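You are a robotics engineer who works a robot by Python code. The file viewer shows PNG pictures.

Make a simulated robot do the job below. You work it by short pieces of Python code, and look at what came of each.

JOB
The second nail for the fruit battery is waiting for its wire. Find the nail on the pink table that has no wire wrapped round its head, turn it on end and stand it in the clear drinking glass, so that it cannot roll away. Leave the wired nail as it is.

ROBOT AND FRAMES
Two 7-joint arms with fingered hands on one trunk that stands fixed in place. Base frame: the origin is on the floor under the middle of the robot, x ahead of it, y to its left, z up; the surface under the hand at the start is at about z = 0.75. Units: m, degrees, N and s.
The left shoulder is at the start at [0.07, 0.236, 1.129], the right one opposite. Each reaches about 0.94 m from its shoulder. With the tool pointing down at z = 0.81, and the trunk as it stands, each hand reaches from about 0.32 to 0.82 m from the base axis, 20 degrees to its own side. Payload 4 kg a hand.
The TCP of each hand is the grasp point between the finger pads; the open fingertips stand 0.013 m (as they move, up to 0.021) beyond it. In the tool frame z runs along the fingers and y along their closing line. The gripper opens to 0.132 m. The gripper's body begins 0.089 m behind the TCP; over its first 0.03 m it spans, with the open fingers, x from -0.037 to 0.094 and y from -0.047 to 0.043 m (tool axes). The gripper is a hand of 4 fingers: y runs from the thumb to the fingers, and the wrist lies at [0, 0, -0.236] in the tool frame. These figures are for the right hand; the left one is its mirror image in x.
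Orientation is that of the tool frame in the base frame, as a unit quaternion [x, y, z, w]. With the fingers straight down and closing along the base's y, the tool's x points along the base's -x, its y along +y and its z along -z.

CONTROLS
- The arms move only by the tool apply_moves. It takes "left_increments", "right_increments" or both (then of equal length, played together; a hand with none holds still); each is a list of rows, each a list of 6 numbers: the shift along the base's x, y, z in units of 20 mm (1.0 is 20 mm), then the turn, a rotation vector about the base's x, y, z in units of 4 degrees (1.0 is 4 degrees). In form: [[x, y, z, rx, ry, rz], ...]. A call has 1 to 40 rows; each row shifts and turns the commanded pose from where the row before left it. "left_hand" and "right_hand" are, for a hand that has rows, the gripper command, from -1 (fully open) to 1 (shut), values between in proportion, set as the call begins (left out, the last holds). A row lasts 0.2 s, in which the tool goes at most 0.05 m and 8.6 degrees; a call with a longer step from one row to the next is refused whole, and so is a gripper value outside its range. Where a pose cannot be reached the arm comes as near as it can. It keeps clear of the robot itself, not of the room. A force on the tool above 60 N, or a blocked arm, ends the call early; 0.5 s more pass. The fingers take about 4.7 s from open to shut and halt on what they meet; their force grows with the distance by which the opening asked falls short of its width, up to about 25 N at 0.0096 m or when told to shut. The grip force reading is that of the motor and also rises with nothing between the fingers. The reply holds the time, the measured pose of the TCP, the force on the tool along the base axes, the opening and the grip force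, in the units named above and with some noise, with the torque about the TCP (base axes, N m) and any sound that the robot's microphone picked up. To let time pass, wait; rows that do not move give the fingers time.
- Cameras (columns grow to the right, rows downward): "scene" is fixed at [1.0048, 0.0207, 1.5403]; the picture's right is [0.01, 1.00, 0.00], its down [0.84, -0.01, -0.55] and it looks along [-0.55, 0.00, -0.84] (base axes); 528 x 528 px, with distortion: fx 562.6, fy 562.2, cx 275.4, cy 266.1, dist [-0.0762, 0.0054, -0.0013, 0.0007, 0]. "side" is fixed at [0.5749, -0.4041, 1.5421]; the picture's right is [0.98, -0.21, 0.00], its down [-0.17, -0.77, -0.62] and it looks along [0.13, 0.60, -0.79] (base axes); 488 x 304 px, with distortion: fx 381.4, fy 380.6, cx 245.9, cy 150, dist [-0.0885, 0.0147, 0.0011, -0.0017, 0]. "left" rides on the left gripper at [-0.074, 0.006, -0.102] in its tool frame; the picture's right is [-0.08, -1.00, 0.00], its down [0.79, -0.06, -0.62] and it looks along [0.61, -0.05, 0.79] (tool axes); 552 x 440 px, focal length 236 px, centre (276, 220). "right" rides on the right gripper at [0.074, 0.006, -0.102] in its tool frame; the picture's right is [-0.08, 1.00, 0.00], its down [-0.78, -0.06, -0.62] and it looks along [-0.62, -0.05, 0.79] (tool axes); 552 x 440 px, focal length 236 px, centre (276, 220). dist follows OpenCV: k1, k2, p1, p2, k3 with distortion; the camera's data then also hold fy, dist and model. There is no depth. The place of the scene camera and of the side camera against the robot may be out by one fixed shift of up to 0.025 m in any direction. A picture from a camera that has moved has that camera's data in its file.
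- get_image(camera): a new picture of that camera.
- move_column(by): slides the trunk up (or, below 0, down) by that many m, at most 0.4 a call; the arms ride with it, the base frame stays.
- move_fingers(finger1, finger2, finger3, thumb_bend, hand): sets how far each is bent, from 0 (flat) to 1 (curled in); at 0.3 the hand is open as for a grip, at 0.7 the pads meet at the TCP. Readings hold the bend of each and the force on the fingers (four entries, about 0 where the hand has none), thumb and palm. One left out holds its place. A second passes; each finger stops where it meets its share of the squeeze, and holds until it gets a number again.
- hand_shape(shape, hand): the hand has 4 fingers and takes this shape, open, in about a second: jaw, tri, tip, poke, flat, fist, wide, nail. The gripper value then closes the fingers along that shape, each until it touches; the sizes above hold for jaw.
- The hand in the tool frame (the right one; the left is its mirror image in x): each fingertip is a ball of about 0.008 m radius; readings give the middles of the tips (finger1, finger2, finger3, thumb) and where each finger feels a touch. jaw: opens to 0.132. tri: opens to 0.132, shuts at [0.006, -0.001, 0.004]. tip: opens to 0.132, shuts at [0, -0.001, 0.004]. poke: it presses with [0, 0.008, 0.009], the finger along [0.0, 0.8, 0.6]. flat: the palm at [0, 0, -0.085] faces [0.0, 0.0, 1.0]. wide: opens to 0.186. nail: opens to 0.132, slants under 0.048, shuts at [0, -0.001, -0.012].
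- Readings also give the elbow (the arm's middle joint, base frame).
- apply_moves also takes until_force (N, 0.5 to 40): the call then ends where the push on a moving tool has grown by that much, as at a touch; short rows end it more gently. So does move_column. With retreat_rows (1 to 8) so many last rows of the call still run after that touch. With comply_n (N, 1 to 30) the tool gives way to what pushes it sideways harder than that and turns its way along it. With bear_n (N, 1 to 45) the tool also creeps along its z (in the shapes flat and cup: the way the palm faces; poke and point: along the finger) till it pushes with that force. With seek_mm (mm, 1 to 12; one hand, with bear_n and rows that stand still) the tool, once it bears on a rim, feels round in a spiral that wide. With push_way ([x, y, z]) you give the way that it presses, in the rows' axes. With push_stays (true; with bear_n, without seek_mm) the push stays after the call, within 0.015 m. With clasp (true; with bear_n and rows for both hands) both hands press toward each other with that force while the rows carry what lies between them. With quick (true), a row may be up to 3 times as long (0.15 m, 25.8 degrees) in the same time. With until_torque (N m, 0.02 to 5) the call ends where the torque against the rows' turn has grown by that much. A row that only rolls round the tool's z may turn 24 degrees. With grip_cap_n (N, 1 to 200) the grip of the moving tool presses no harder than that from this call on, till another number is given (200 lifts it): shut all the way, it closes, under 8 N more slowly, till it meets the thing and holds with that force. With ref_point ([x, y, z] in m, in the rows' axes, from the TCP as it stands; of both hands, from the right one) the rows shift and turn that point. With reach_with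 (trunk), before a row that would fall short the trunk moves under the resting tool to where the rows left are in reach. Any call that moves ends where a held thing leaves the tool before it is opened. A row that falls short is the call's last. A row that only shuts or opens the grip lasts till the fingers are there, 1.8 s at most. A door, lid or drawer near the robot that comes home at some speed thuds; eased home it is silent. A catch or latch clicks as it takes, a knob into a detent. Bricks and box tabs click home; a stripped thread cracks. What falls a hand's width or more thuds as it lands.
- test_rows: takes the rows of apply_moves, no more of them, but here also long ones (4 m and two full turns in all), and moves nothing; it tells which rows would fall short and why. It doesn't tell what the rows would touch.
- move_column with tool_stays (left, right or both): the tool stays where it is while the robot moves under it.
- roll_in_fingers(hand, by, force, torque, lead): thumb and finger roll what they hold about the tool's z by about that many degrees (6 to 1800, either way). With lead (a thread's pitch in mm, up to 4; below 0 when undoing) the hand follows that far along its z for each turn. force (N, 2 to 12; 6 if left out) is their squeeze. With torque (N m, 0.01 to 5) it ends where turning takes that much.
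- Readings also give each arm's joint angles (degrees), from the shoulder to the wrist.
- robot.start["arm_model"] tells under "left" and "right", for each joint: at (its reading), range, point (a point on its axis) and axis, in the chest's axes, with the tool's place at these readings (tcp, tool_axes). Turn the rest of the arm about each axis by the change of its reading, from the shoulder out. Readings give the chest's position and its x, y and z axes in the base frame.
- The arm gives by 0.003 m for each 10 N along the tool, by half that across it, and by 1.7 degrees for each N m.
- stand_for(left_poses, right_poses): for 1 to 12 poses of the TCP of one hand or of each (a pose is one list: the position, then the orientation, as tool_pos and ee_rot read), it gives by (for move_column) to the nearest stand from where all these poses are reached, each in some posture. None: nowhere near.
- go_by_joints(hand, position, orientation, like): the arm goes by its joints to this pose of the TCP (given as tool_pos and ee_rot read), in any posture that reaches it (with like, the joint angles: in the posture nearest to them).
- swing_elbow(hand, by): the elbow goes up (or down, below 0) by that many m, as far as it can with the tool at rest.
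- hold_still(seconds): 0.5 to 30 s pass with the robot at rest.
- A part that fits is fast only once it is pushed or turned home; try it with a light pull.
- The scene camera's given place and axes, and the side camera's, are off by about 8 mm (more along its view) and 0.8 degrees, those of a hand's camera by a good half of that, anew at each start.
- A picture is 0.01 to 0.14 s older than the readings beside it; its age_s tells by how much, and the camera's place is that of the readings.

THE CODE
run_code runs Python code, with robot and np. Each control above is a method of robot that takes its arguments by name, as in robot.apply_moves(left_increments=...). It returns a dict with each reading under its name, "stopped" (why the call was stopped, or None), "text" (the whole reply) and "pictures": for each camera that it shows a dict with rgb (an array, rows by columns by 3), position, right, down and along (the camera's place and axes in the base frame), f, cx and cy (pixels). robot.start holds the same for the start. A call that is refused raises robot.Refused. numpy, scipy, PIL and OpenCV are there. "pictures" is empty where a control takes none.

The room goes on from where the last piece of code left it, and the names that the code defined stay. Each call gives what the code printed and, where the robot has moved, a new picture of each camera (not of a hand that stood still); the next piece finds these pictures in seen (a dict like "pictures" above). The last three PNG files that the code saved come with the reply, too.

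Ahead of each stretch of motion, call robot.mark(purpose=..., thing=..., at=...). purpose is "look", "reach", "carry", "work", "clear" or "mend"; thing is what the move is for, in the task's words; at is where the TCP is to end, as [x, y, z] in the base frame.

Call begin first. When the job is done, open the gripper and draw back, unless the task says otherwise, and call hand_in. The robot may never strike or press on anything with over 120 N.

Request:
begin()

```text
The code runs in /workdir/runs/start0.
time_s: 0.0
left_tool_pos: [0.4887, 0.2727, 1.0522]
left_ee_rot: [0.0, 1.0, 0.0, -0.001]
left_wrist_force: [-1.2, -0.1, 0.1]
left_torque: [0.02, 0.0, -0.03]
left_width: 0.1319
left_grasp_force: 0.0
left_shape: jaw
left_bend: [0.3, 0.3, 0.3, 0.3]
left_finger forces: [0.0, 0.0, 0.0, 0.0, 0.0, 0.0]
left_fingertips: [[-0.0228, 0.0749, 0.0045], [0.0001, 0.0742, 0.0054], [0.0233, 0.0737, 0.0048], [-0.0003, -0.0758, 0.0039]]
left_joint angles: [146.2, 40.0, -127.4, 105.1, -83.8, 39.4, -126.8]
left_elbow: [0.2434, 0.441, 1.3517]
right_tool_pos: [0.5099, -0.2235, 1.0315]
right_ee_rot: [0.001, 1.0, 0.0, -0.001]
right_wrist_force: [-0.9, -0.3, -0.6]
right_torque: [0.02, 0.0, 0.03]
right_width: 0.132
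right_grasp_force: 0.1
right_shape: jaw
right_bend: [0.3, 0.3, 0.3, 0.3]
right_finger forces: [0.0, 0.0, 0.0, 0.1, 0.0, 0.1]
right_fingertips: [[0.0226, 0.0736, 0.0045], [0.0006, 0.0745, 0.0037], [-0.0234, 0.0736, 0.0054], [0.0006, -0.0746, 0.0046]]
right_joint angles: [-38.7, 146.4, 54.3, 103.0, -78.0, 38.9, 60.1]
right_elbow: [0.2738, -0.4042, 1.3549]
trunk travel left (down, up): [-0.609, 0.331]
chest position: [0.0046, 0.0004, 1.1292]
chest axes: [[1.0, -0.0002, -0.0033], [0.0002, 1.0, -0.0002], [0.0033, 0.0002, 1.0]]
at 0 s; pictures: scene, right, left, side
```

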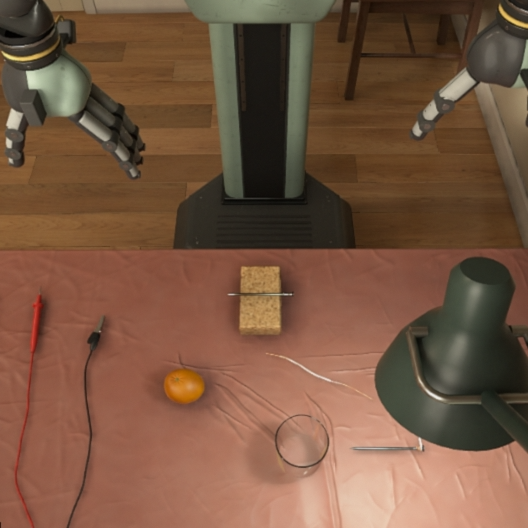

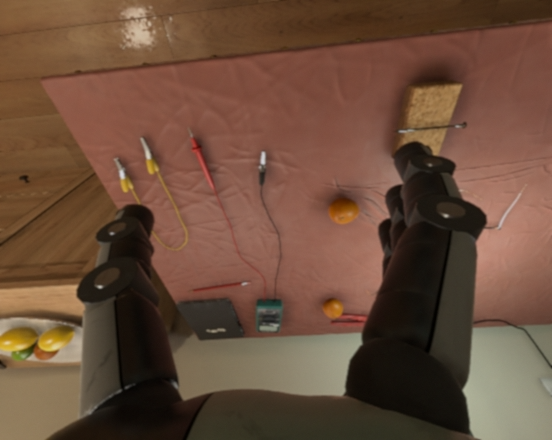

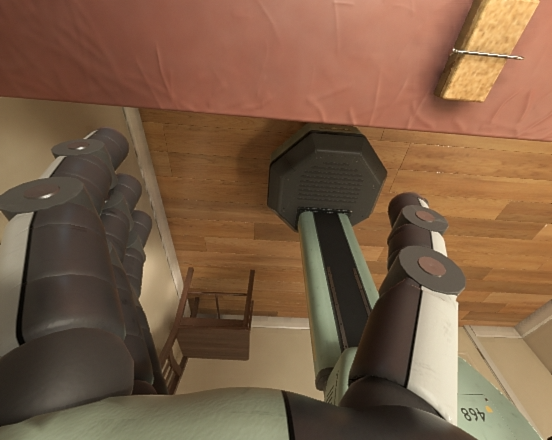

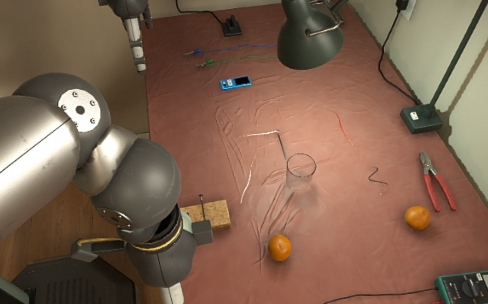

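```python
from PIL import Image
import cv2
S=robot.start
print(S.keys())
for k,v in S['pictures'].items():
    print(k,{a:b for a,b in v.items() if a!='rgb'})
print(S['arm_model'])
def crop(p,box,sc,name):
    im=Image.fromarray(p['rgb']).crop(box)
    im=im.resize((im.width*sc,im.height*sc),Image.BICUBIC); im.save(name)
P=S['pictures']
crop(P['scene'],(210,250,310,350),9,'a.png')
crop(P['scene'],(260,390,450,500),5,'b.png')
crop(P['side'],(170,110,340,250),6,'c.png')
```

```text
dict_keys(['stopped', 'text', 'time_s', 'left_tool_pos', 'left_ee_rot', 'left_wrist_force', 'left_torque', 'left_width', 'left_grasp_force', 'left_shape', 'left_bend', 'left_finger forces', 'left_fingertips', 'left_joint angles', 'left_elbow', 'right_tool_pos', 'right_ee_rot', 'right_wrist_force', 'right_torque', 'right_width', 'right_grasp_force', 'right_shape', 'right_bend', 'right_finger forces', 'right_fingertips', 'right_joint angles', 'right_elbow', 'trunk travel left (down, up)', 'chest position', 'chest axes', 'pictures', 'arm_model'])
scene {'position': array([1.0048, 0.0207, 1.5403]), 'right': array([0.0085, 1.    , 0.    ]), 'down': array([ 0.8353, -0.0071, -0.5497]), 'along': array([-0.5497,  0.0047, -0.8353]), 'f': 562.6, 'cx': 275.4, 'cy': 266.1, 'fy': 562.2, 'dist': array([-0.0762,  0.0054, -0.0013,  0.0007,  0.    ]), 'model': 'radial', 'age_s': 0.072}
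right {'position': array([ 0.4364, -0.2184,  1.1318]), 'right': array([ 7.910e-02,  9.969e-01, -7.000e-04]), 'down': array([ 0.7858, -0.062 ,  0.6153]), 'along': array([ 0.6134, -0.0492, -0.7882]), 'f': 236.5, 'cx': 276.0, 'cy': 220.0, 'age_s': 0.072}
left {'position': array([0.5626, 0.279 , 1.1543]), 'right': array([ 7.72e-02, -9.97e-01, -8.00e-04]), 'down': array([-0.7844, -0.0613,  0.6172]), 'along': array([-0.6154, -0.0471, -0.7868]), 'f': 236.5, 'cx': 276.0, 'cy': 220.0, 'age_s': 0.091}
side {'position': array([ 0.5749, -0.4041,  1.5421]), 'right': array([ 0.9767, -0.2148,  0.    ]), 'down': array([-0.169 , -0.7682, -0.6175]), 'along': array([ 0.1326,  0.6031, -0.7866]), 'f': 381.4, 'cx': 245.9, 'cy': 150.0, 'fy': 380.6, 'dist': array([-0.0885,  0.0147,  0.0011, -0.0017,  0.    ]), 'model': 'radial', 'age_s': 0.073}
{'left': {'at': [146.16, 40.0, -127.4, 105.07, -83.76, 39.43, -126.8], 'range': [[-66.0, 170.0], [-23.0, 147.0], [-147.0, 147.0], [2.0, 144.0], [-84.0, 84.0], [-115.0, 115.0], [-172.0, 172.0]], 'point': [[0.0663, 0.162, 0.0005], [0.0663, 0.2353, 0.0005], [0.1105, 0.3022, 0.067], [0.2385, 0.4394, 0.2249], [0.4402, 0.2425, 0.2224], [0.4804, 0.2723, 0.162], [0.4808, 0.2724, 0.107]], 'axis': [[0.0, -1.0, -0.0002], [-0.8325, -0.0001, 0.5541], [-0.4244, -0.6427, -0.6378], [0.445, 0.4654, -0.7651], [-0.6149, -0.4623, -0.6389], [-0.5988, 0.8009, -0.0031], [-0.0057, -0.0003, 1.0]], 'slides': [False, False, False, False, False, False, False], 'tcp': [0.4818, 0.2724, -0.0743], 'tool_axes': [[-1.0, 0.0002, -0.0057], [0.0002, 1.0, 0.0003], [0.0057, 0.0003, -1.0]]}, 'right': {'at': [-38.75, 146.39, 54.35, 102.96, -78.05, 38.93, 60.15], 'range': [[-66.0, 170.0], [-23.0, 147.0], [-147.0, 147.0], [2.0, 144.0], [-84.0, 84.0], [-115.0, 115.0], [-172.0, 172.0]], 'point': [[0.0663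, -0.1625, 0.0005], [0.0663, -0.2358, 0.0004], [0.1204, -0.2935, 0.0683], [0.2697, -0.4069, 0.2262], [0.4592, -0.1995, 0.202], [0.5023, -0.224, 0.1412], [0.5026, -0.224, 0.0862]], 'axis': [[0.0, -1.0, -0.0002], [-0.7819, -0.0001, 0.6233], [0.5191, -0.5537, 0.6511], [-0.4342, 0.4853, 0.7589], [0.671, -0.3878, 0.6319], [0.498, 0.8671, 0.0033], [0.0057, 0.0006, -1.0]], 'slides': [False, False, False, False, False, False, False], 'tcp': [0.5036, -0.2239, -0.0951], 'tool_axes': [[-1.0, 0.0003, -0.0057], [0.0003, 1.0, 0.0006], [0.0057, 0.0006, -1.0]]}}
at 0 s; pictures: a.png, b.png, c.png
```

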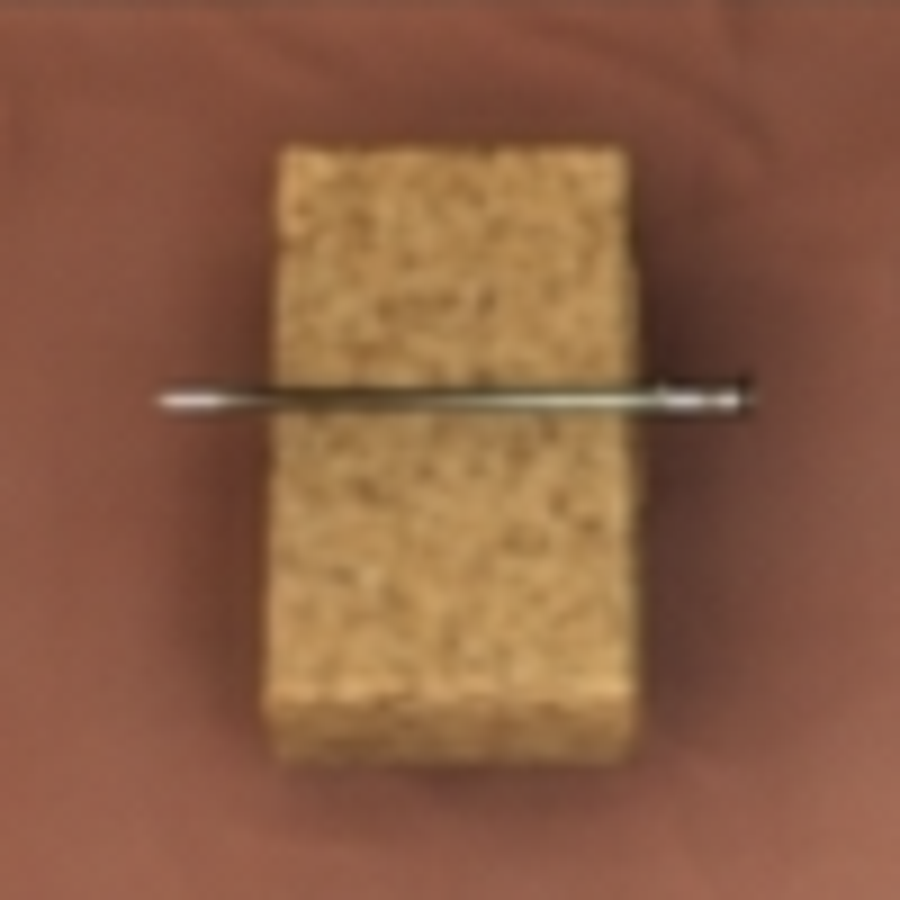

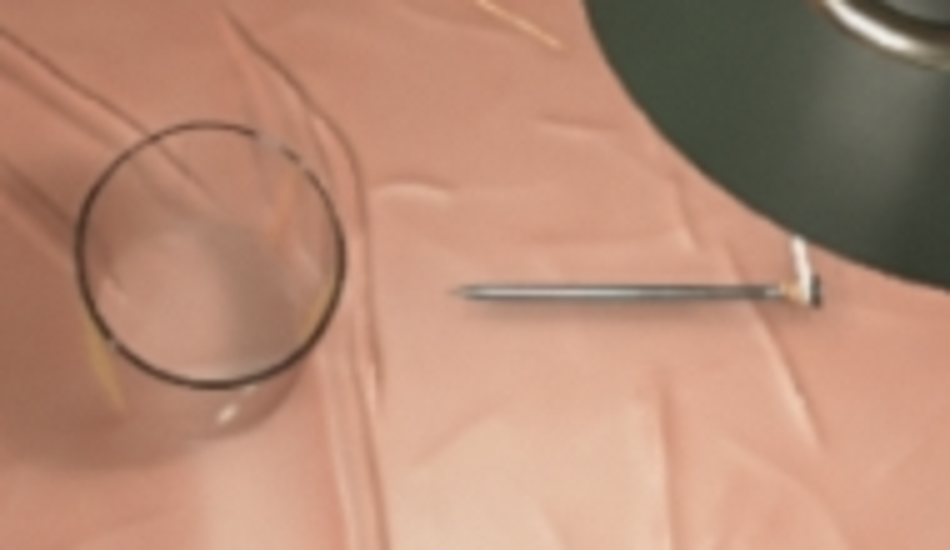

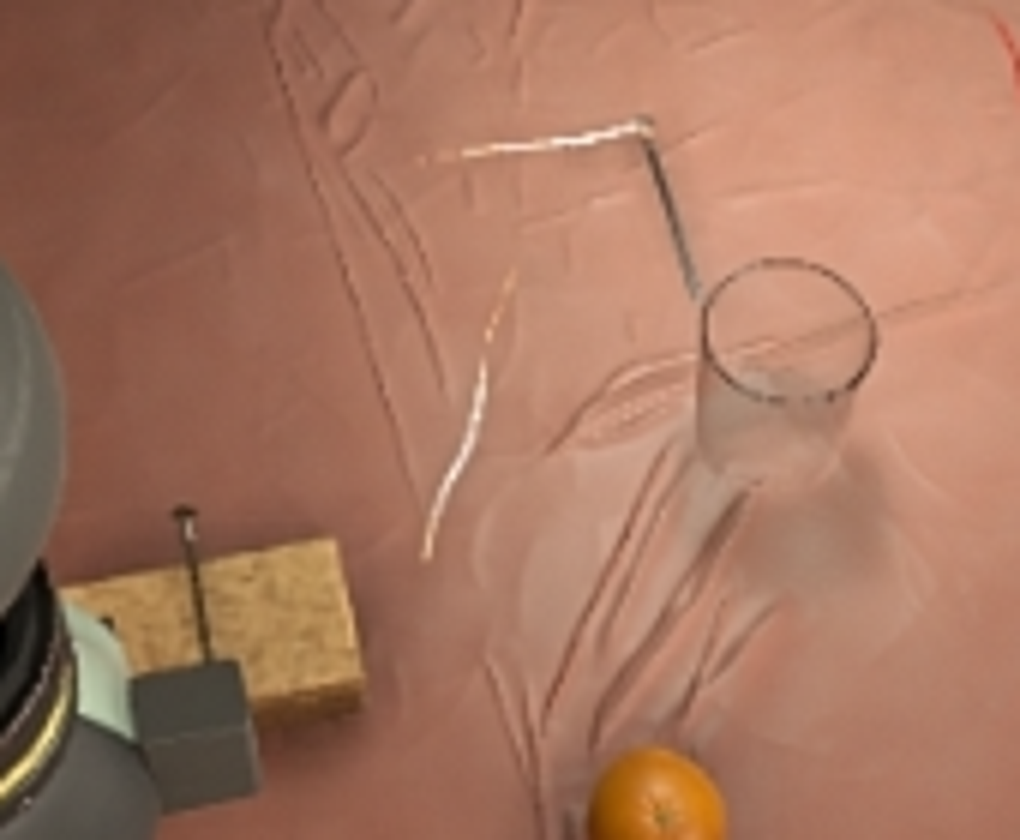

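```python
crop(P['right'],(380,70,480,170),9,'a.png')
crop(P['left'],(432,0,552,120),8,'b.png')
crop(P['side'],(270,135,330,205),13,'c.png')
def ray(p,u,v):
    K=np.array([[p['f'],0,p['cx']],[0,p.get('fy',p['f']),p['cy']],[0,0,1]])
    d=p.get('dist',np.zeros(5))
    x,y=cv2.undistortPoints(np.array([[[u,v]]],float),K,np.array(d,float))[0,0]
    r=p['right']*x+p['down']*y+p['along']
    return np.array(p['position']),r/np.linalg.norm(r)
def proj(p,X):
    X=np.atleast_2d(X)-p['position']
    c=np.stack([X@p['right'],X@p['down'],X@p['along']],1)
    K=np.array([[p['f'],0,p['cx']],[0,p.get('fy',p['f']),p['cy']],[0,0,1]])
    d=p.get('dist',np.zeros(5))
    return cv2.projectPoints(c,np.zeros(3),np.zeros(3),K,np.array(d,float))[0][:,0]
def onz(p,u,v,z):
    o,r=ray(p,u,v); return o+r*(z-o[2])/r[2]
def tri(rs):
    A=np.zeros((3,3));b=np.zeros(3)
    for o,r in rs:
        M=np.eye(3)-np.outer(r,r);A+=M;b+=M@o
    X=np.linalg.solve(A,b)
    return X,[float(np.linalg.norm(np.cross(X-o,r)).round(4)) for o,r in rs]
np.set_printoptions(precision=4,suppress=True)
```

```text
at 0 s; pictures: a.png, b.png, c.png
```

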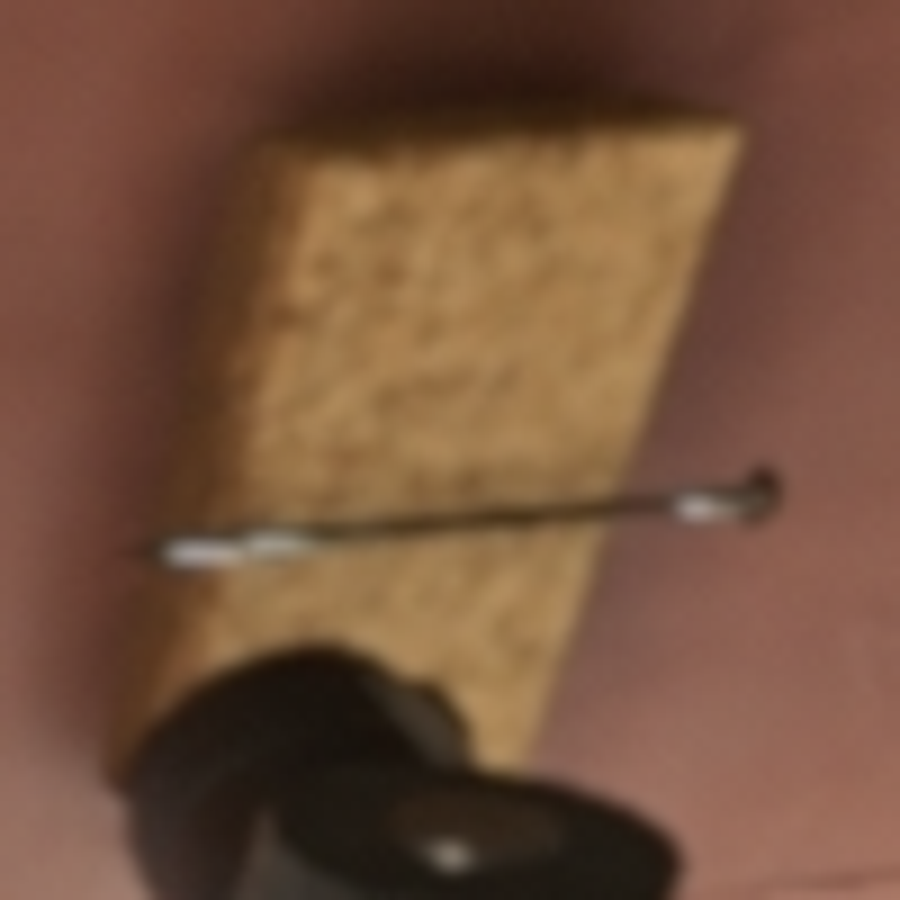

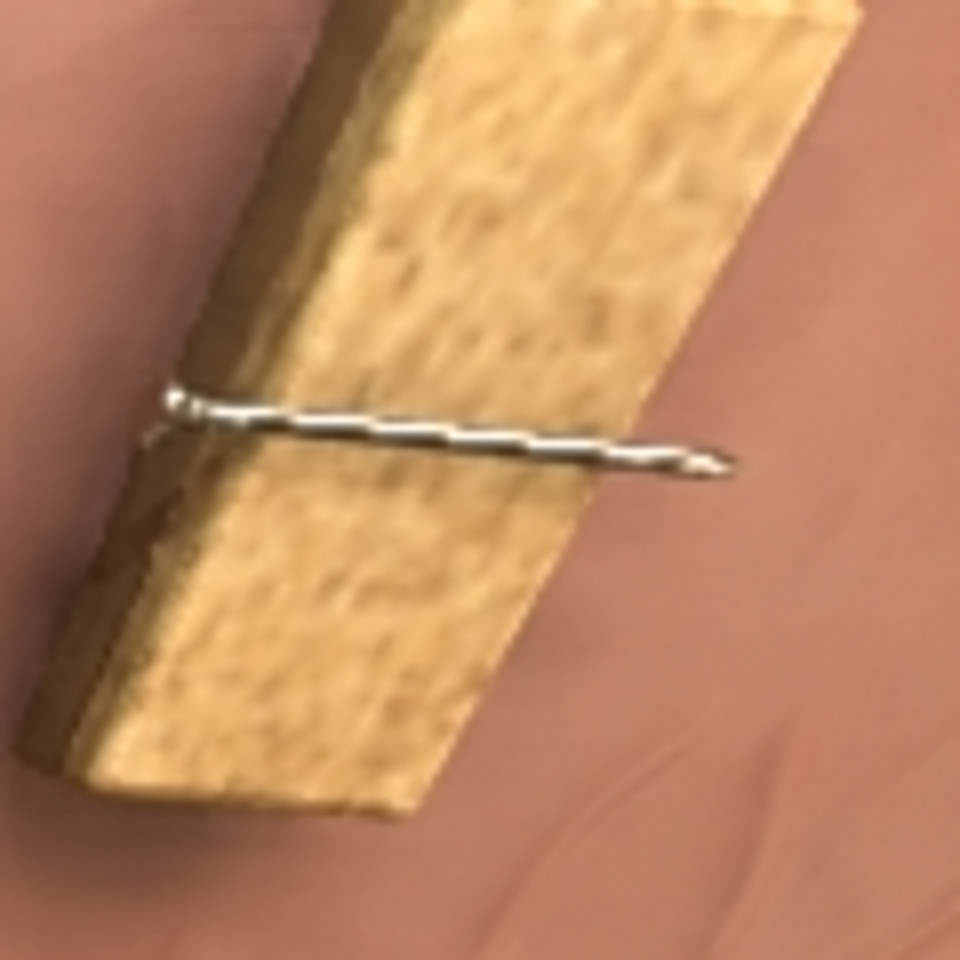

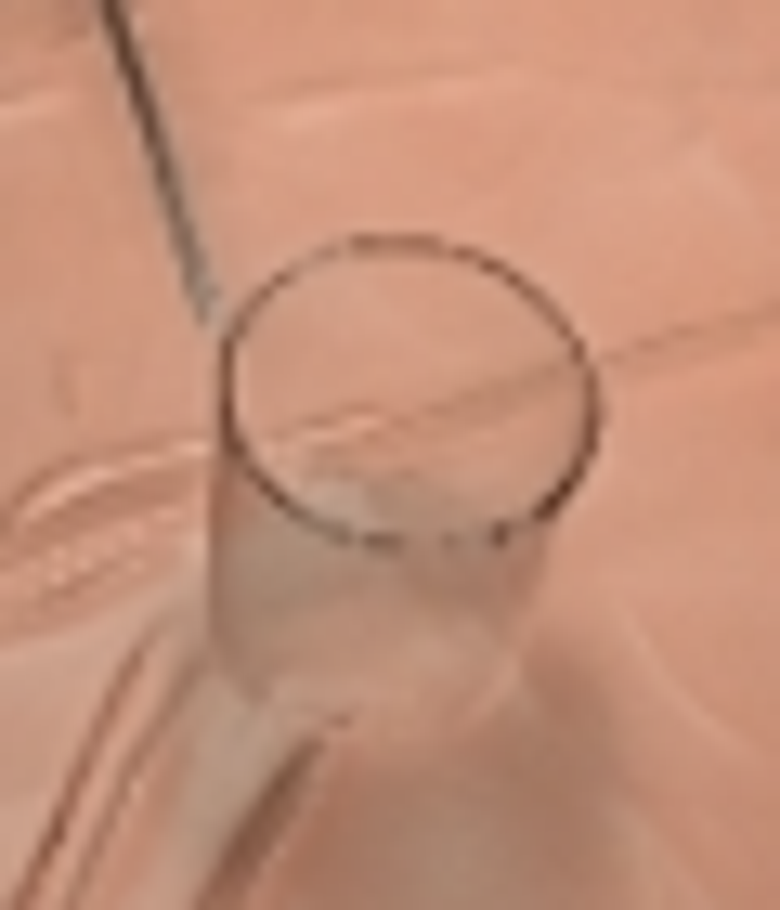

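```python
def U(box,sc,x,y): return (box[0]+x/sc, box[1]+y/sc)
sc_=lambda x,y:ray(P['scene'],*U((210,250),9,x,y))
ri_=lambda x,y:ray(P['right'],*U((380,70),9,x,y))
le_=lambda x,y:ray(P['left'],*U((432,0),8,x,y))
si_=lambda x,y:ray(P['side'],*U((170,110),6,x,y))
sb_=lambda x,y:ray(P['scene'],*U((260,390),5,x,y))
print('head',tri([ri_(762,495),le_(165,415)]),tri([sc_(748,400),si_(184,514)]),tri([ri_(762,495),le_(165,415),sc_(748,400),si_(184,514)]))
print('tip',tri([ri_(125,553),le_(742,468)]),tri([ri_(125,553),le_(742,468),sc_(150,402)]))
print('near +y',tri([ri_(745,125),le_(88,785)]),tri([ri_(745,125),le_(88,785),sc_(626,148)]))
print('near -y',tri([ri_(312,168),le_(415,812)]),tri([ri_(312,168),le_(415,812),sc_(280,147)]))
print('far +y',tri([sc_(636,698),si_(335,538)]))
print('far -y',tri([sc_(266,698),si_(362,677)]),tri([sc_(266,698),si_(362,677),le_(862,14)]))
print('far -y bottom',tri([sc_(272,764),si_(362,708)]))
print('glass rim',tri([sb_(211,255),si_(789,331)]))
print('wired head',tri([sb_(815,290),si_(643,127)]),'tip',tri([sb_(450,292),si_(700,305)]))
print('wire ends',tri([sb_(560,46),si_(514,270)]),tri([ray(P['scene'],266,353.5),si_(426,560)]),tri([ray(P['scene'],266,353.5),si_(426,560),ray(P['right'],527,183)]))
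print('orange',tri([ray(P['scene'],184.5,386),ray(P['side'],280,247.5)]),tri([ray(P['scene'],184.5,386),ray(P['side'],280,247.5),ray(P['right'],344,211)]))
print('lamp shade rim centre',tri([ray(P['scene'],460,378),ray(P['side'],310,45)]))
print('lamp top',tri([ray(P['scene'],482,275),ray(P['side'],296,-5)]))
crop(P['side'],(244,0,488,152),4,'a.png')
crop(P['scene'],(350,230,528,480),4,'b.png')
```

```text
head (array([0.5618, 0.0475, 0.7744]), [0.0008, 0.0008]) (array([0.5727, 0.0521, 0.8076]), [0.0015, 0.0015]) (array([0.5639, 0.0537, 0.7849]), [0.0119, 0.0014, 0.0032, 0.0141])
tip (array([ 0.5628, -0.0528,  0.7735]), [0.0003, 0.0003]) (array([ 0.5605, -0.0523,  0.7774]), [0.0022, 0.0033, 0.004])
near +y (array([0.5077, 0.0277, 0.7682]), [0.0002, 0.0002]) (array([0.5058, 0.0293, 0.7724]), [0.0038, 0.0028, 0.0053])
near -y (array([ 0.5082, -0.0352,  0.7683]), [0.0, 0.0]) (array([ 0.506 , -0.0333,  0.7731]), [0.0042, 0.0032, 0.0057])
far +y (array([0.6262, 0.0327, 0.803 ]), [0.0015, 0.0015])
far -y (array([ 0.6256, -0.0271,  0.8038]), [0.0023, 0.0023]) (array([ 0.6201, -0.0228,  0.7889]), [0.0067, 0.0067, 0.0061])
far -y bottom (array([ 0.625 , -0.0272,  0.7792]), [0.0027, 0.0027])
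glass rim (array([0.806 , 0.0569, 0.8482]), [0.0022, 0.0022])
wired head (array([0.7989, 0.2229, 0.7798]), [0.0018, 0.0018]) tip (array([0.7969, 0.1245, 0.778 ]), [0.0021, 0.0021])
wire ends (array([0.7264, 0.1617, 0.774 ]), [0.0022, 0.0022]) (array([0.6613, 0.0145, 0.7985]), [0.0067, 0.0067]) (array([0.6462, 0.0318, 0.8417]), [0.0423, 0.0325, 0.0707])
orange (array([ 0.7149, -0.1023,  0.7995]), [0.0014, 0.0014]) (array([ 0.7099, -0.1046,  0.7788]), [0.0027, 0.013, 0.0112])
lamp shade rim centre (array([0.8281, 0.1767, 1.0895]), [0.0045, 0.0045])
lamp top (array([0.79  , 0.1719, 1.2   ]), [0.0001, 0.0001])
at 0 s; pictures: a.png, b.png
```

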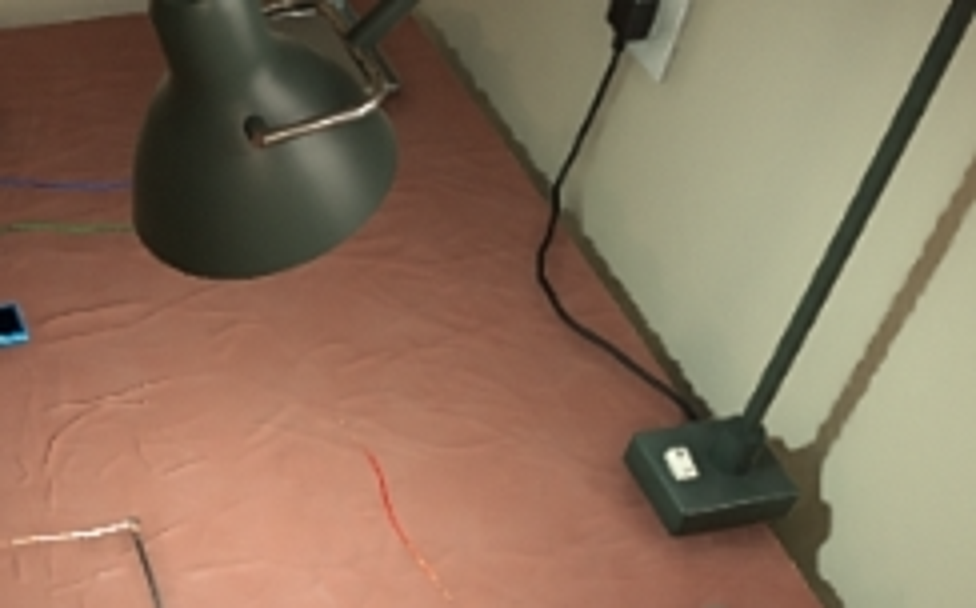

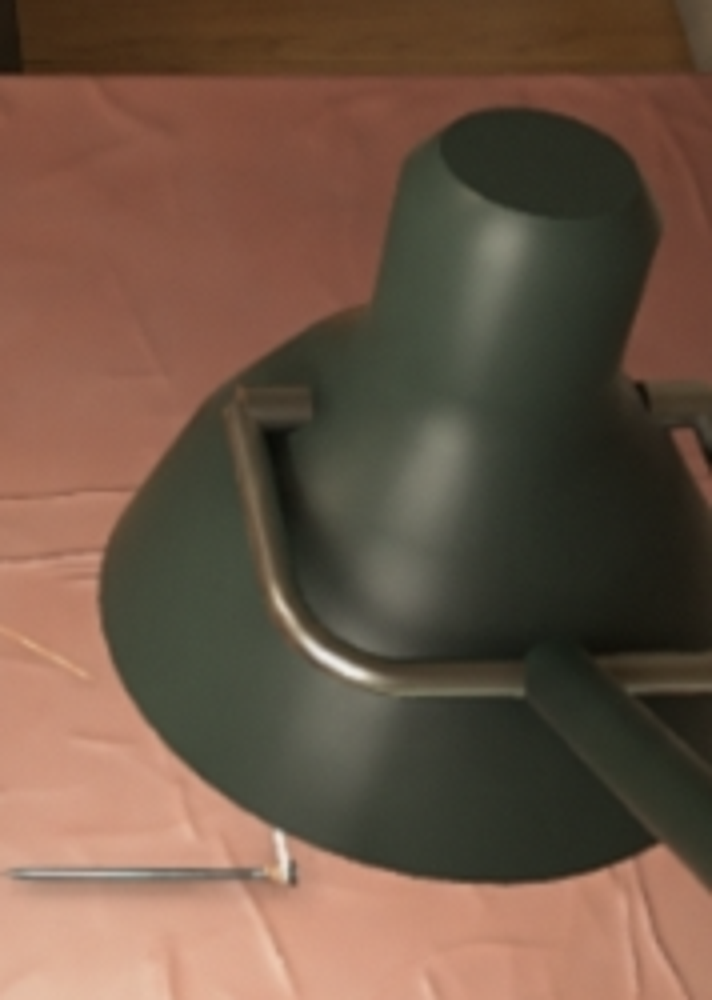

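```python
from scipy.spatial.transform import Rotation as R, Slerp
def Rcols(x,z):
    x=np.array(x,float);z=np.array(z,float);return R.from_matrix(np.stack([x,np.cross(z,x),z],1))
def place_rot(hand,yaw,pitch):
    y,p=np.radians([yaw,pitch])
    f=np.array([np.cos(y),np.sin(y),0]);up=np.array([0,0,1.])
    z=f*np.cos(p)-up*np.sin(p);h=f*np.sin(p)+up*np.cos(p)
    return Rcols(h if hand=='right' else -h,z)
Rg={'right':Rcols([0,1,0],[0,0,-1]),'left':Rcols([0,-1,0],[0,0,-1])}
def rows_from(poses):
    out=[]
    for (p0,r0),(p1,r1) in zip(poses[:-1],poses[1:]):
        out.append([*((np.array(p1)-p0)/0.02),*(np.degrees((r1*r0.inv()).as_rotvec())/4)])
    return [[float(a) for a in r] for r in out]
def lin(p0,r0,p1,r1,n):
    sl=Slerp([0,1],R.concatenate([r0,r1]))
    return [(np.array(p0)+(np.array(p1)-p0)*t,sl(t)) for t in np.linspace(0,1,n+1)]
for h in ['left','right']:
    p0=np.array(S[h+'_tool_pos']);r0=R.from_quat(S[h+'_ee_rot'])
    for yaw in [-20,0,20,40]:
        Rp=place_rot(h,yaw,12)
        ps=lin(p0,r0,[0.562,0.018,0.83],Rg[h],8)+[(np.array([0.562,0.018,0.772]),Rg[h])]+lin([0.562,0.018,0.85],Rg[h],[0.80,0.052,0.92],Rp,12)+[(np.array([0.80,0.052,0.83]),Rp)]
        t=robot.test_rows(**{h+'_increments':rows_from(ps)})
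        print(h,yaw,t['text'])
```

```text
left -20 every row is in reach
left fingertips at the last pose, as now bent (base frame): [[0.833, 0.118, 0.851], [0.829, 0.12, 0.828], [0.824, 0.121, 0.806], [0.776, -0.021, 0.828]]
left 0 every row is in reach
left fingertips at the last pose, as now bent (base frame): [[0.808, 0.126, 0.851], [0.804, 0.126, 0.828], [0.799, 0.126, 0.806], [0.803, -0.024, 0.828]]
left 20 every row is in reach
left fingertips at the last pose, as now bent (base frame): [[0.782, 0.125, 0.851], [0.778, 0.123, 0.828], [0.774, 0.121, 0.806], [0.828, -0.018, 0.828]]
left 40 left hand would fall short: row 16, 17, 18, 19, 20, 21, 22, 23 (row 16: the arm would meet the robot's body; short by 0.019 m and 7.0 degrees; another posture of the arm reaches the last pose; with reach_with the robot looks for a place from which the rows are in reach)
left fingertips at the last pose, as now bent (base frame): [[0.759, 0.115, 0.851], [0.755, 0.112, 0.828], [0.751, 0.109, 0.806], [0.851, -0.004, 0.828]]
right -20 right hand would fall short: row 2, 3, 4, 5, 6, 7, 8, 9, 10, 11, 12, 13, 14, 15, 16, 17, 18, 19, 20, 21, 22, 23 (row 2: joint 2, 5 at its end (1 is at the shoulder); short by 0.031 m and 9.0 degrees; another posture of the arm reaches the last pose; with reach_with the robot looks for a place from which the rows are in reach)
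right fingertips at the last pose, as now bent (base frame): [[0.783, -0.021, 0.851], [0.778, -0.02, 0.828], [0.774, -0.018, 0.806], [0.828, 0.121, 0.828]]
right 0 right hand would fall short: row 2, 3, 4, 5, 6, 7, 8, 9, 10, 11, 12, 13, 14, 15, 16, 17, 18, 19, 20, 21, 22, 23 (row 2: joint 2, 5 at its end (1 is at the shoulder); short by 0.031 m and 9.0 degrees; another posture of the arm reaches the last pose; with reach_with the robot looks for a place from which the rows are in reach)
right fingertips at the last pose, as now bent (base frame): [[0.809, -0.022, 0.851], [0.804, -0.022, 0.828], [0.799, -0.022, 0.806], [0.803, 0.127, 0.828]]
right 20 right hand would fall short: row 2, 3, 4, 5, 6, 7, 8, 9, 10, 11, 12, 13, 14, 15, 16, 17, 18, 19, 20, 21, 22, 23 (row 2: joint 2, 5 at its end (1 is at the shoulder); short by 0.031 m and 9.0 degrees; another posture of the arm reaches the last pose; with reach_with the robot looks for a place from which the rows are in reach)
right fingertips at the last pose, as now bent (base frame): [[0.833, -0.015, 0.851], [0.829, -0.016, 0.828], [0.824, -0.018, 0.806], [0.777, 0.123, 0.828]]
right 40 right hand would fall short: row 2, 3, 4, 5, 6, 7, 8, 9, 10, 11, 12, 13, 14, 15, 16, 17, 18, 19, 20, 21, 22, 23 (row 2: joint 2, 5 at its end (1 is at the shoulder); short by 0.031 m and 9.0 degrees; another posture of the arm reaches the last pose; with reach_with the robot looks for a place from which the rows are in reach)
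right fingertips at the last pose, as now bent (base frame): [[0.854, 0.001, 0.851], [0.85, -0.002, 0.828], [0.846, -0.005, 0.806], [0.754, 0.112, 0.828]]
at 0 s; pictures: scene, side
```

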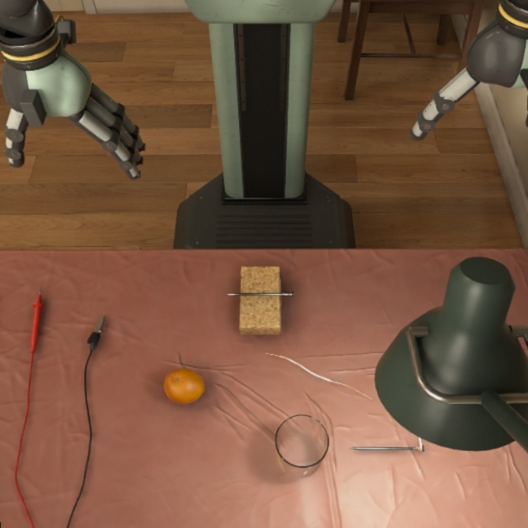

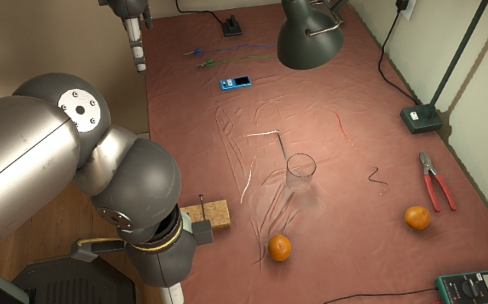

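```python
def ease(t): return 3*t*t-2*t**3
def bez(pts,t):
    pts=[np.array(p,float) for p in pts]
    while len(pts)>1: pts=[a+(b-a)*t for a,b in zip(pts[:-1],pts[1:])]
    return pts[0]
cmd_p=np.array(S['left_tool_pos']);cmd_r=R.from_quat(S['left_ee_rot'])
tgt=np.array([0.562,0.016,0.815])
sl=Slerp([0,1],R.concatenate([cmd_r,Rg['left']]))
ps=[(bez([cmd_p,tgt+[0,0,0.11],tgt],ease(t)),sl(ease(min(1,t/0.9)))) for t in np.linspace(0,1,21)]
rows=rows_from(ps)
t=robot.test_rows(left_increments=rows);print(t['text'])
if t['text'].startswith('every row'):
    robot.mark(purpose='reach',thing='the nail with no wire',at=[float(a) for a in tgt])
    r=robot.hand_shape(shape='nail',hand='left')
    r=robot.apply_moves(left_increments=rows,left_hand=0.76)
    cmd_p,cmd_r=ps[-1]
    print(r['text'])
```

```text
every row is in reach
left fingertips at the last pose, as now bent (base frame): [[0.487, 0.039, 0.81], [0.487, 0.016, 0.81], [0.487, -0.007, 0.81], [0.637, 0.016, 0.811]]
time_s: 5.8
left_tool_pos: [0.5621, 0.0158, 0.8151]
left_ee_rot: [-0.705, 0.709, 0.003, 0.0]
left_wrist_force: [0.8, 0.0, 0.4]
left_torque: [0.0, -0.05, -0.01]
left_width: 0.0152
left_grasp_force: 0.0
left_shape: nail
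left_bend: [0.01, 0.71, 0.01, 0.55]
left_finger forces: [0.0, 0.0, 0.0, 0.1, 0.0, 0.0]
left_fingertips: [[-0.0227, 0.1006, -0.0112], [0.0005, 0.0156, -0.0114], [0.024, 0.1012, -0.0116], [-0.0001, -0.0176, -0.0119]]
left_joint angles: [106.6, 6.4, -116.1, 82.7, -68.2, 19.3, -14.0]
left_elbow: [0.4092, 0.2438, 1.2161]
right_tool_pos: [0.5103, -0.2249, 1.0306]
right_ee_rot: [0.001, 1.0, 0.001, -0.001]
right_wrist_force: [-0.5, 0.3, 0.1]
right_torque: [-0.02, 0.01, -0.01]
right_width: 0.132
right_grasp_force: 0.0
right_shape: jaw
right_bend: [0.3, 0.3, 0.3, 0.3]
right_finger forces: [0.0, 0.0, 0.1, 0.0, 0.1, 0.1]
right_fingertips: [[0.0226, 0.0736, 0.0045], [0.0006, 0.0745, 0.0037], [-0.0234, 0.0736, 0.0054], [0.0006, -0.0746, 0.0046]]
right_joint angles: [-38.6, 146.4, 54.4, 103.0, -78.1, 39.0, 60.1]
right_elbow: [0.275, -0.4045, 1.3567]
left joints allow a turn about the tool's z of: [180.0, -190.0]
trunk travel left (down, up): [-0.609, 0.331]
chest position: [0.0041, -0.0011, 1.1286]
chest axes: [[1.0, 0.0, -0.0039], [0.0, 1.0, 0.0008], [0.0039, -0.0008, 1.0]]
at 6 s; pictures: scene, left, side
```

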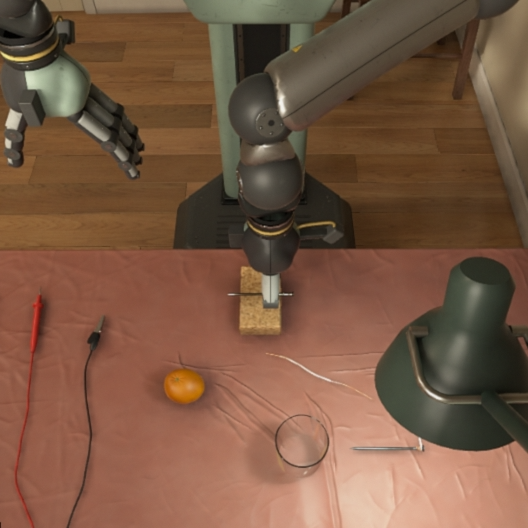

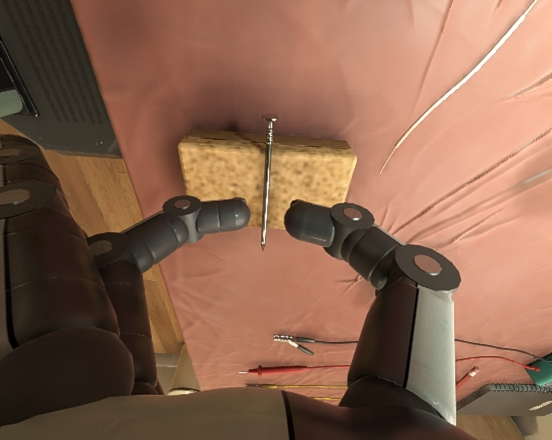

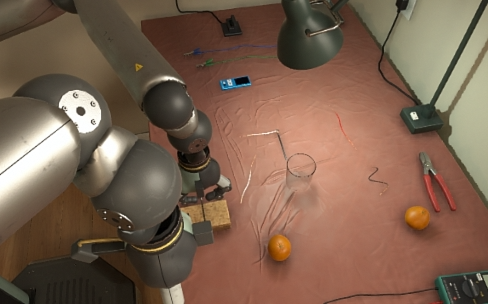

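```python
P1={k:v for k,v in seen.items()};r1=r
L=P1['left'];print({a:b for a,b in L.items() if a!='rgb'})
crop(L,(170,100,370,260),5,'a.png')
crop(P1['side'],(170,160,250,240),10,'b.png')
crop(P1['scene'],(210,250,310,350),9,'c.png')
def tips(r): return np.array(r['left_tool_pos'])+R.from_quat(r['left_ee_rot']).apply(np.array(r['left_fingertips']))
print(tips(r)); print((proj(L,tips(r))-[170,100])*5)
print((proj(L,[[0.5618,0.0475,0.7744],[0.5628,-0.0528,0.7735]])-[170,100])*5)
print((proj(P1['side'],tips(r))-[170,160])*10)
print((proj(P1['scene'],tips(r))-[210,250])*9)
```

```text
{'position': array([0.5564, 0.0892, 0.9164]), 'right': array([ 0.9973,  0.0739, -0.0028]), 'down': array([ 0.06  , -0.7872,  0.6138]), 'along': array([ 0.0432, -0.6123, -0.7894]), 'f': 236.5, 'cx': 276.0, 'cy': 220.0, 'age_s': 0.093}
[[ 0.4617  0.039   0.8268]
 [ 0.5465  0.0153  0.8266]
 [ 0.4608 -0.0077  0.827 ]
 [ 0.5798  0.0157  0.8269]]
[[-659.5287  342.9161]
 [ 376.3636  624.6313]
 [-431.4679  747.3736]
 [ 713.6415  643.6171]]
[[553.1711 136.7357]
 [508.0621 744.566 ]]
[[-198.5904  459.2342]
 [ 207.185   481.5467]
 [-187.7858  651.1394]
 [ 360.4694  450.3233]]
[[ 666.1644 -203.4828]
 [ 533.3436  202.1652]
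 [ 401.9203 -206.2388]
 [ 536.3535  371.3245]]
at 6 s; pictures: a.png, b.png, c.png
```

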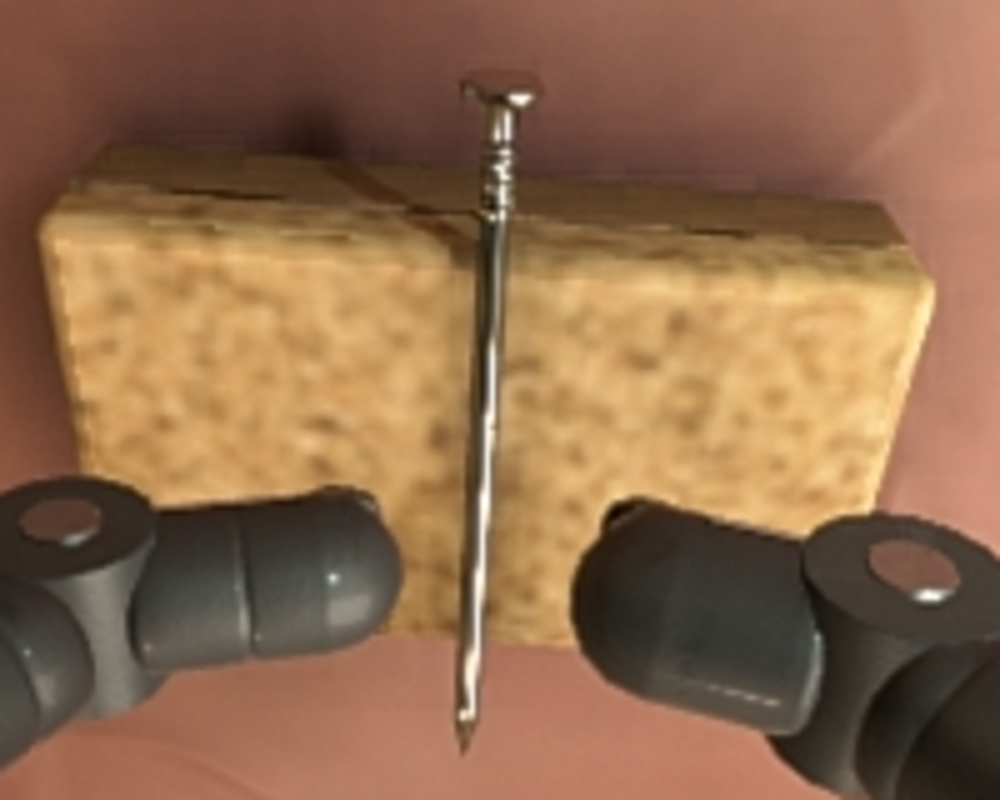

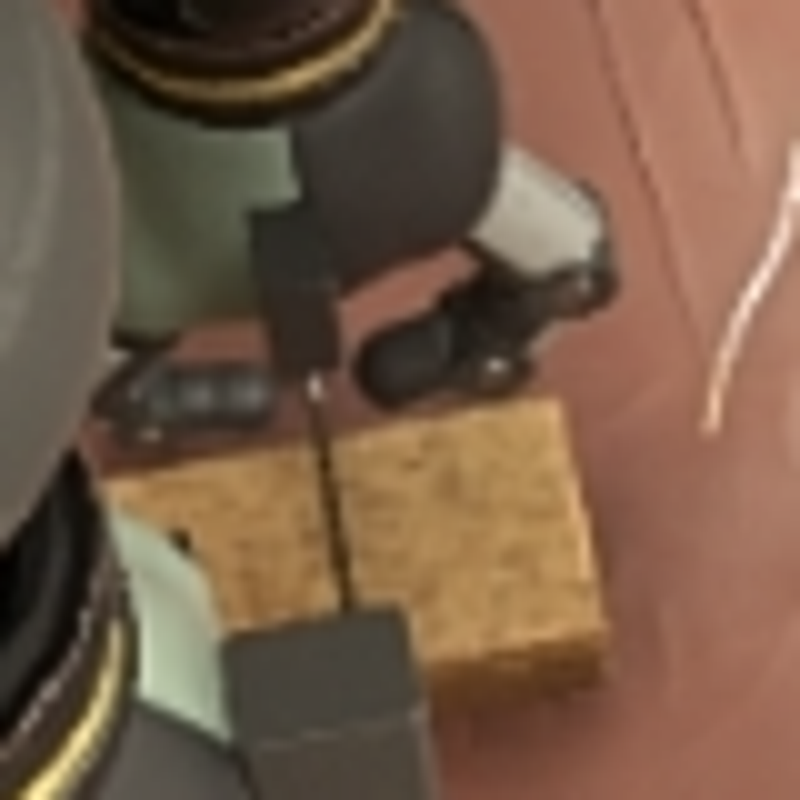

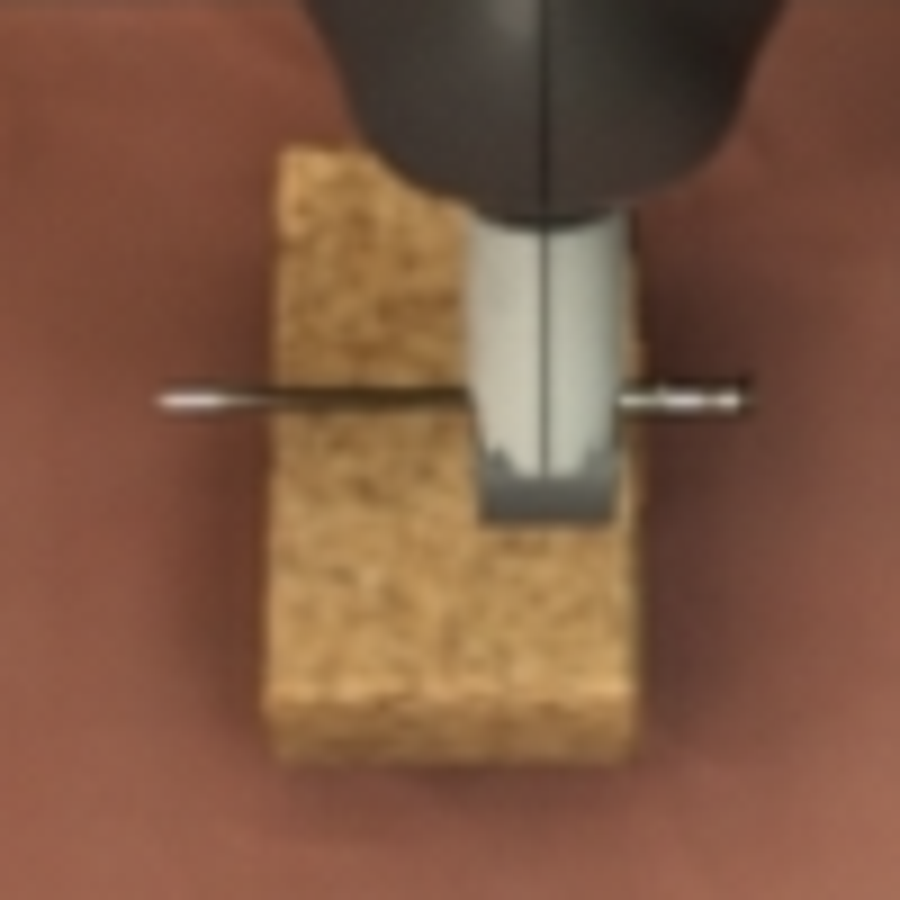

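```python
from scipy.optimize import least_squares
def corr(p,e):
    M=np.stack([p['right'],p['down'],p['along']],1)
    M2=M@R.from_rotvec(e[3:]).as_matrix()
    q=dict(p);q['position']=np.array(p['position'])+M@e[:3]
    q['right'],q['down'],q['along']=M2.T
    return q
obs=[] # (cam, pic, name or point, uv, sigma)
def add(cam,pic,box,sc,d,sig=0.6):
    for k,(x,y) in d.items(): obs.append((cam,pic,k,np.array(U(box,sc,x,y)),sig))
add('scene',P['scene'],(210,250),9,dict(head=(748,400),tip=(148,402),nP=(628,148),nM=(278,147),fP=(638,698),fM=(264,698)))
add('right',P['right'],(380,70),9,dict(head=(762,495),tip=(125,553),nP=(745,125),nM=(312,168)),0.8)
add('left',P['left'],(432,0),8,dict(head=(165,415),tip=(742,468),nP=(85,785),nM=(415,812),fM=(862,14)),0.8)
add('side',P['side'],(170,110),6,dict(head=(184,514),fP=(335,538),fM=(362,677),rim=(789,331),wh=(643,127),we=(514,270),w0=(426,560)))
add('scene',P['scene'],(260,390),5,dict(rim=(211,255),wh=(815,290),we=(560,46)))
add('left',L,(170,100),5,dict(head=(502,90),tip=(463,758),nP=(40,222),fP=(936,280)),1.0)
add('left',L,(0,0),1,dict(w0=(380,172)),1.0)
known={'f2a':tips(r1)[1],'tha':tips(r1)[3]}
add('left',L,(170,100),5,dict(f2a=(325,570),tha=(665,600)),1.2)
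add('side',P1['side'],(170,160),10,dict(f2a=(240,398),tha=(392,372)),0.8)
cams=['scene','side','left','right']
def BA():
    names=sorted({o[2] for o in obs}-set(known))
    X0=[tri([ray(o[1],*o[3]) for o in obs if o[2]==n])[0] for n in names]
    def res(v):
        E={c:v[6*i:6*i+6] for i,c in enumerate(cams)}
        X=dict(zip(names,v[24:].reshape(-1,3)));X.update(known)
        out=[]
        for c,p,n,uv,s in obs: out+=list((proj(corr(p,E[c]),X[n])[0]-uv)/s)
        for c in cams:
            sp,sr=(0.013,0.012) if c in('scene','side') else (0.004,0.007)
            out+=list(E[c][:3]/sp)+list(E[c][3:]/sr)
        out+=[(X['nP'][2]-X[k][2])/0.001 for k in('nM','fP','fM')]+[(X['head'][2]-X['tip'][2])/0.0005,(X['head'][2]-X['nP'][2]-0.003)/0.001]
        return np.array(out)
    s=least_squares(res,np.r_[np.zeros(24),np.ravel(X0)],x_scale=0.01)
    v=s.x;C=np.sqrt(np.diag(np.linalg.inv(s.jac.T@s.jac)))
    E={c:v[6*i:6*i+6] for i,c in enumerate(cams)};X=dict(zip(names,v[24:].reshape(-1,3)))
    print('cost',s.cost,len(s.fun)-len(v))
    for c in cams: print(c,E[c])
    for i,n in enumerate(names): print(n,X[n],C[24+3*i:27+3*i])
    return E,X
E,X=BA()
Lc=corr(L,E['left'])
for x,y in [(476,300),(506,300),(463,560),(489,560),(461,88),(544,93)]: print(onz(Lc,*U((170,100),5,x,y),X['head'][2]))
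Sc=corr(P['scene'],E['scene'])
for x,y in [(78,255),(344,255),(211,123),(211,386)]: print(onz(Sc,*U((260,390),5,x,y),X['rim'][2]))
```

```text
cost 27.9539894918441 43
scene [ 0.0007  0.0002  0.0183 -0.0017 -0.0034 -0.0027]
side [ 0.0021  0.0121  0.0115 -0.0101 -0.0132  0.007 ]
left [ 0.0044  0.0048  0.0015 -0.0001  0.0039 -0.0058]
right [ 0.0028  0.002  -0.0033  0.0011  0.0031  0.0061]
fM [ 0.6142 -0.0311  0.7793] [0.0008 0.0012 0.0016]
fP [0.615  0.0304 0.7789] [0.0007 0.0009 0.0015]
head [0.5603 0.0493 0.7833] [0.0005 0.0008 0.0015]
nM [ 0.507  -0.0327  0.7793] [0.0009 0.0012 0.0017]
nP [0.5067 0.0292 0.7794] [0.0007 0.001  0.0015]
rim [0.7952 0.055  0.8198] [0.0021 0.002  0.0041]
tip [ 0.5607 -0.0516  0.7834] [0.0008 0.0012 0.0015]
w0 [0.6409 0.0158 0.7662] [0.0011 0.0011 0.0021]
we [0.7139 0.1612 0.744 ] [0.002  0.0022 0.0044]
wh [0.7868 0.2244 0.7477] [0.0025 0.0032 0.0057]
[0.559  0.0254 0.7833]
[0.5626 0.0257 0.7833]
[ 0.5592 -0.0134  0.7833]
[ 0.5629 -0.0131  0.7833]
[0.5561 0.0495 0.7833]
[0.5651 0.0498 0.7833]
[0.795  0.0216 0.8198]
[0.7955 0.0883 0.8198]
[0.761  0.056  0.8198]
[0.8276 0.054  0.8198]
at 6 s; pictures: none, as the robot has not moved
```

```python
def show(r,keys=('time_s','stopped','left_tool_pos','left_ee_rot','left_wrist_force','left_torque','left_width','left_grasp_force','left_finger forces','left_fingertips','left_joint angles')):
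    print('\n'.join(l for l in r['text'].split('\n') if not l.startswith(('right_','chest','trunk'))));print('stopped',r['stopped'])
tgt=np.array([0.5607,0.025,0.785])
robot.mark(purpose='reach',thing='the nail with no wire',at=[0.5607,0.025,0.779])
ps=[(bez([cmd_p,tgt+[0,0,0.012],tgt],ease(t)),cmd_r) for t in np.linspace(0,1,6)]
r=robot.apply_moves(left_increments=rows_from(ps));cmd_p=tgt
show(r)
r=robot.apply_moves(left_increments=[[0]*6]*4,bear_n=3)
show(r)
im=robot.get_image(camera='left')['pictures']['left']
crop(im,(170,100,370,300),5,'a.png')
```

```text
time_s: 7.3
left_tool_pos: [0.5607, 0.0261, 0.7841]
left_ee_rot: [-0.705, 0.709, 0.003, 0.0]
left_wrist_force: [0.0, -0.1, -0.5]
left_torque: [-0.03, 0.0, -0.03]
left_width: 0.0152
left_grasp_force: 0.0
left_shape: nail
left_bend: [0.01, 0.71, 0.01, 0.55]
left_finger forces: [0.0, 0.0, 0.0, 0.0, 0.0, 0.1]
left_fingertips: [[-0.0227, 0.1006, -0.0112], [0.0005, 0.0156, -0.0114], [0.024, 0.1012, -0.0116], [-0.0001, -0.0176, -0.0119]]
left_joint angles: [103.8, 7.4, -117.4, 83.0, -66.4, 16.5, -14.4]
left_elbow: [0.411, 0.2526, 1.1983]
left joints allow a turn about the tool's z of: [170.0, -190.0]
stopped None
time_s: 8.4
left_tool_pos: [0.5599, 0.0261, 0.7805]
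left_ee_rot: [-0.705, 0.709, 0.003, 0.0]
left_wrist_force: [0.3, 0.4, 0.1]
left_mean force: [-0.1, -0.08, 0.14]
left_torque: [-0.02, -0.02, -0.01]
left_width: 0.0152
left_grasp_force: 0.0
left_shape: nail
left_bend: [0.01, 0.71, 0.01, 0.55]
left_finger forces: [0.0, 0.0, 0.1, 0.0, 0.0, 0.0]
left_fingertips: [[-0.0227, 0.1006, -0.0112], [0.0005, 0.0156, -0.0114], [0.024, 0.1012, -0.0116], [-0.0001, -0.0176, -0.0119]]
left_joint angles: [103.3, 7.3, -117.6, 82.8, -66.0, 16.2, -14.5]
left_elbow: [0.4109, 0.2536, 1.1943]
left joints allow a turn about the tool's z of: [170.0, -190.0]
stopped None
at 8 s; pictures: scene, left, side, a.png
```

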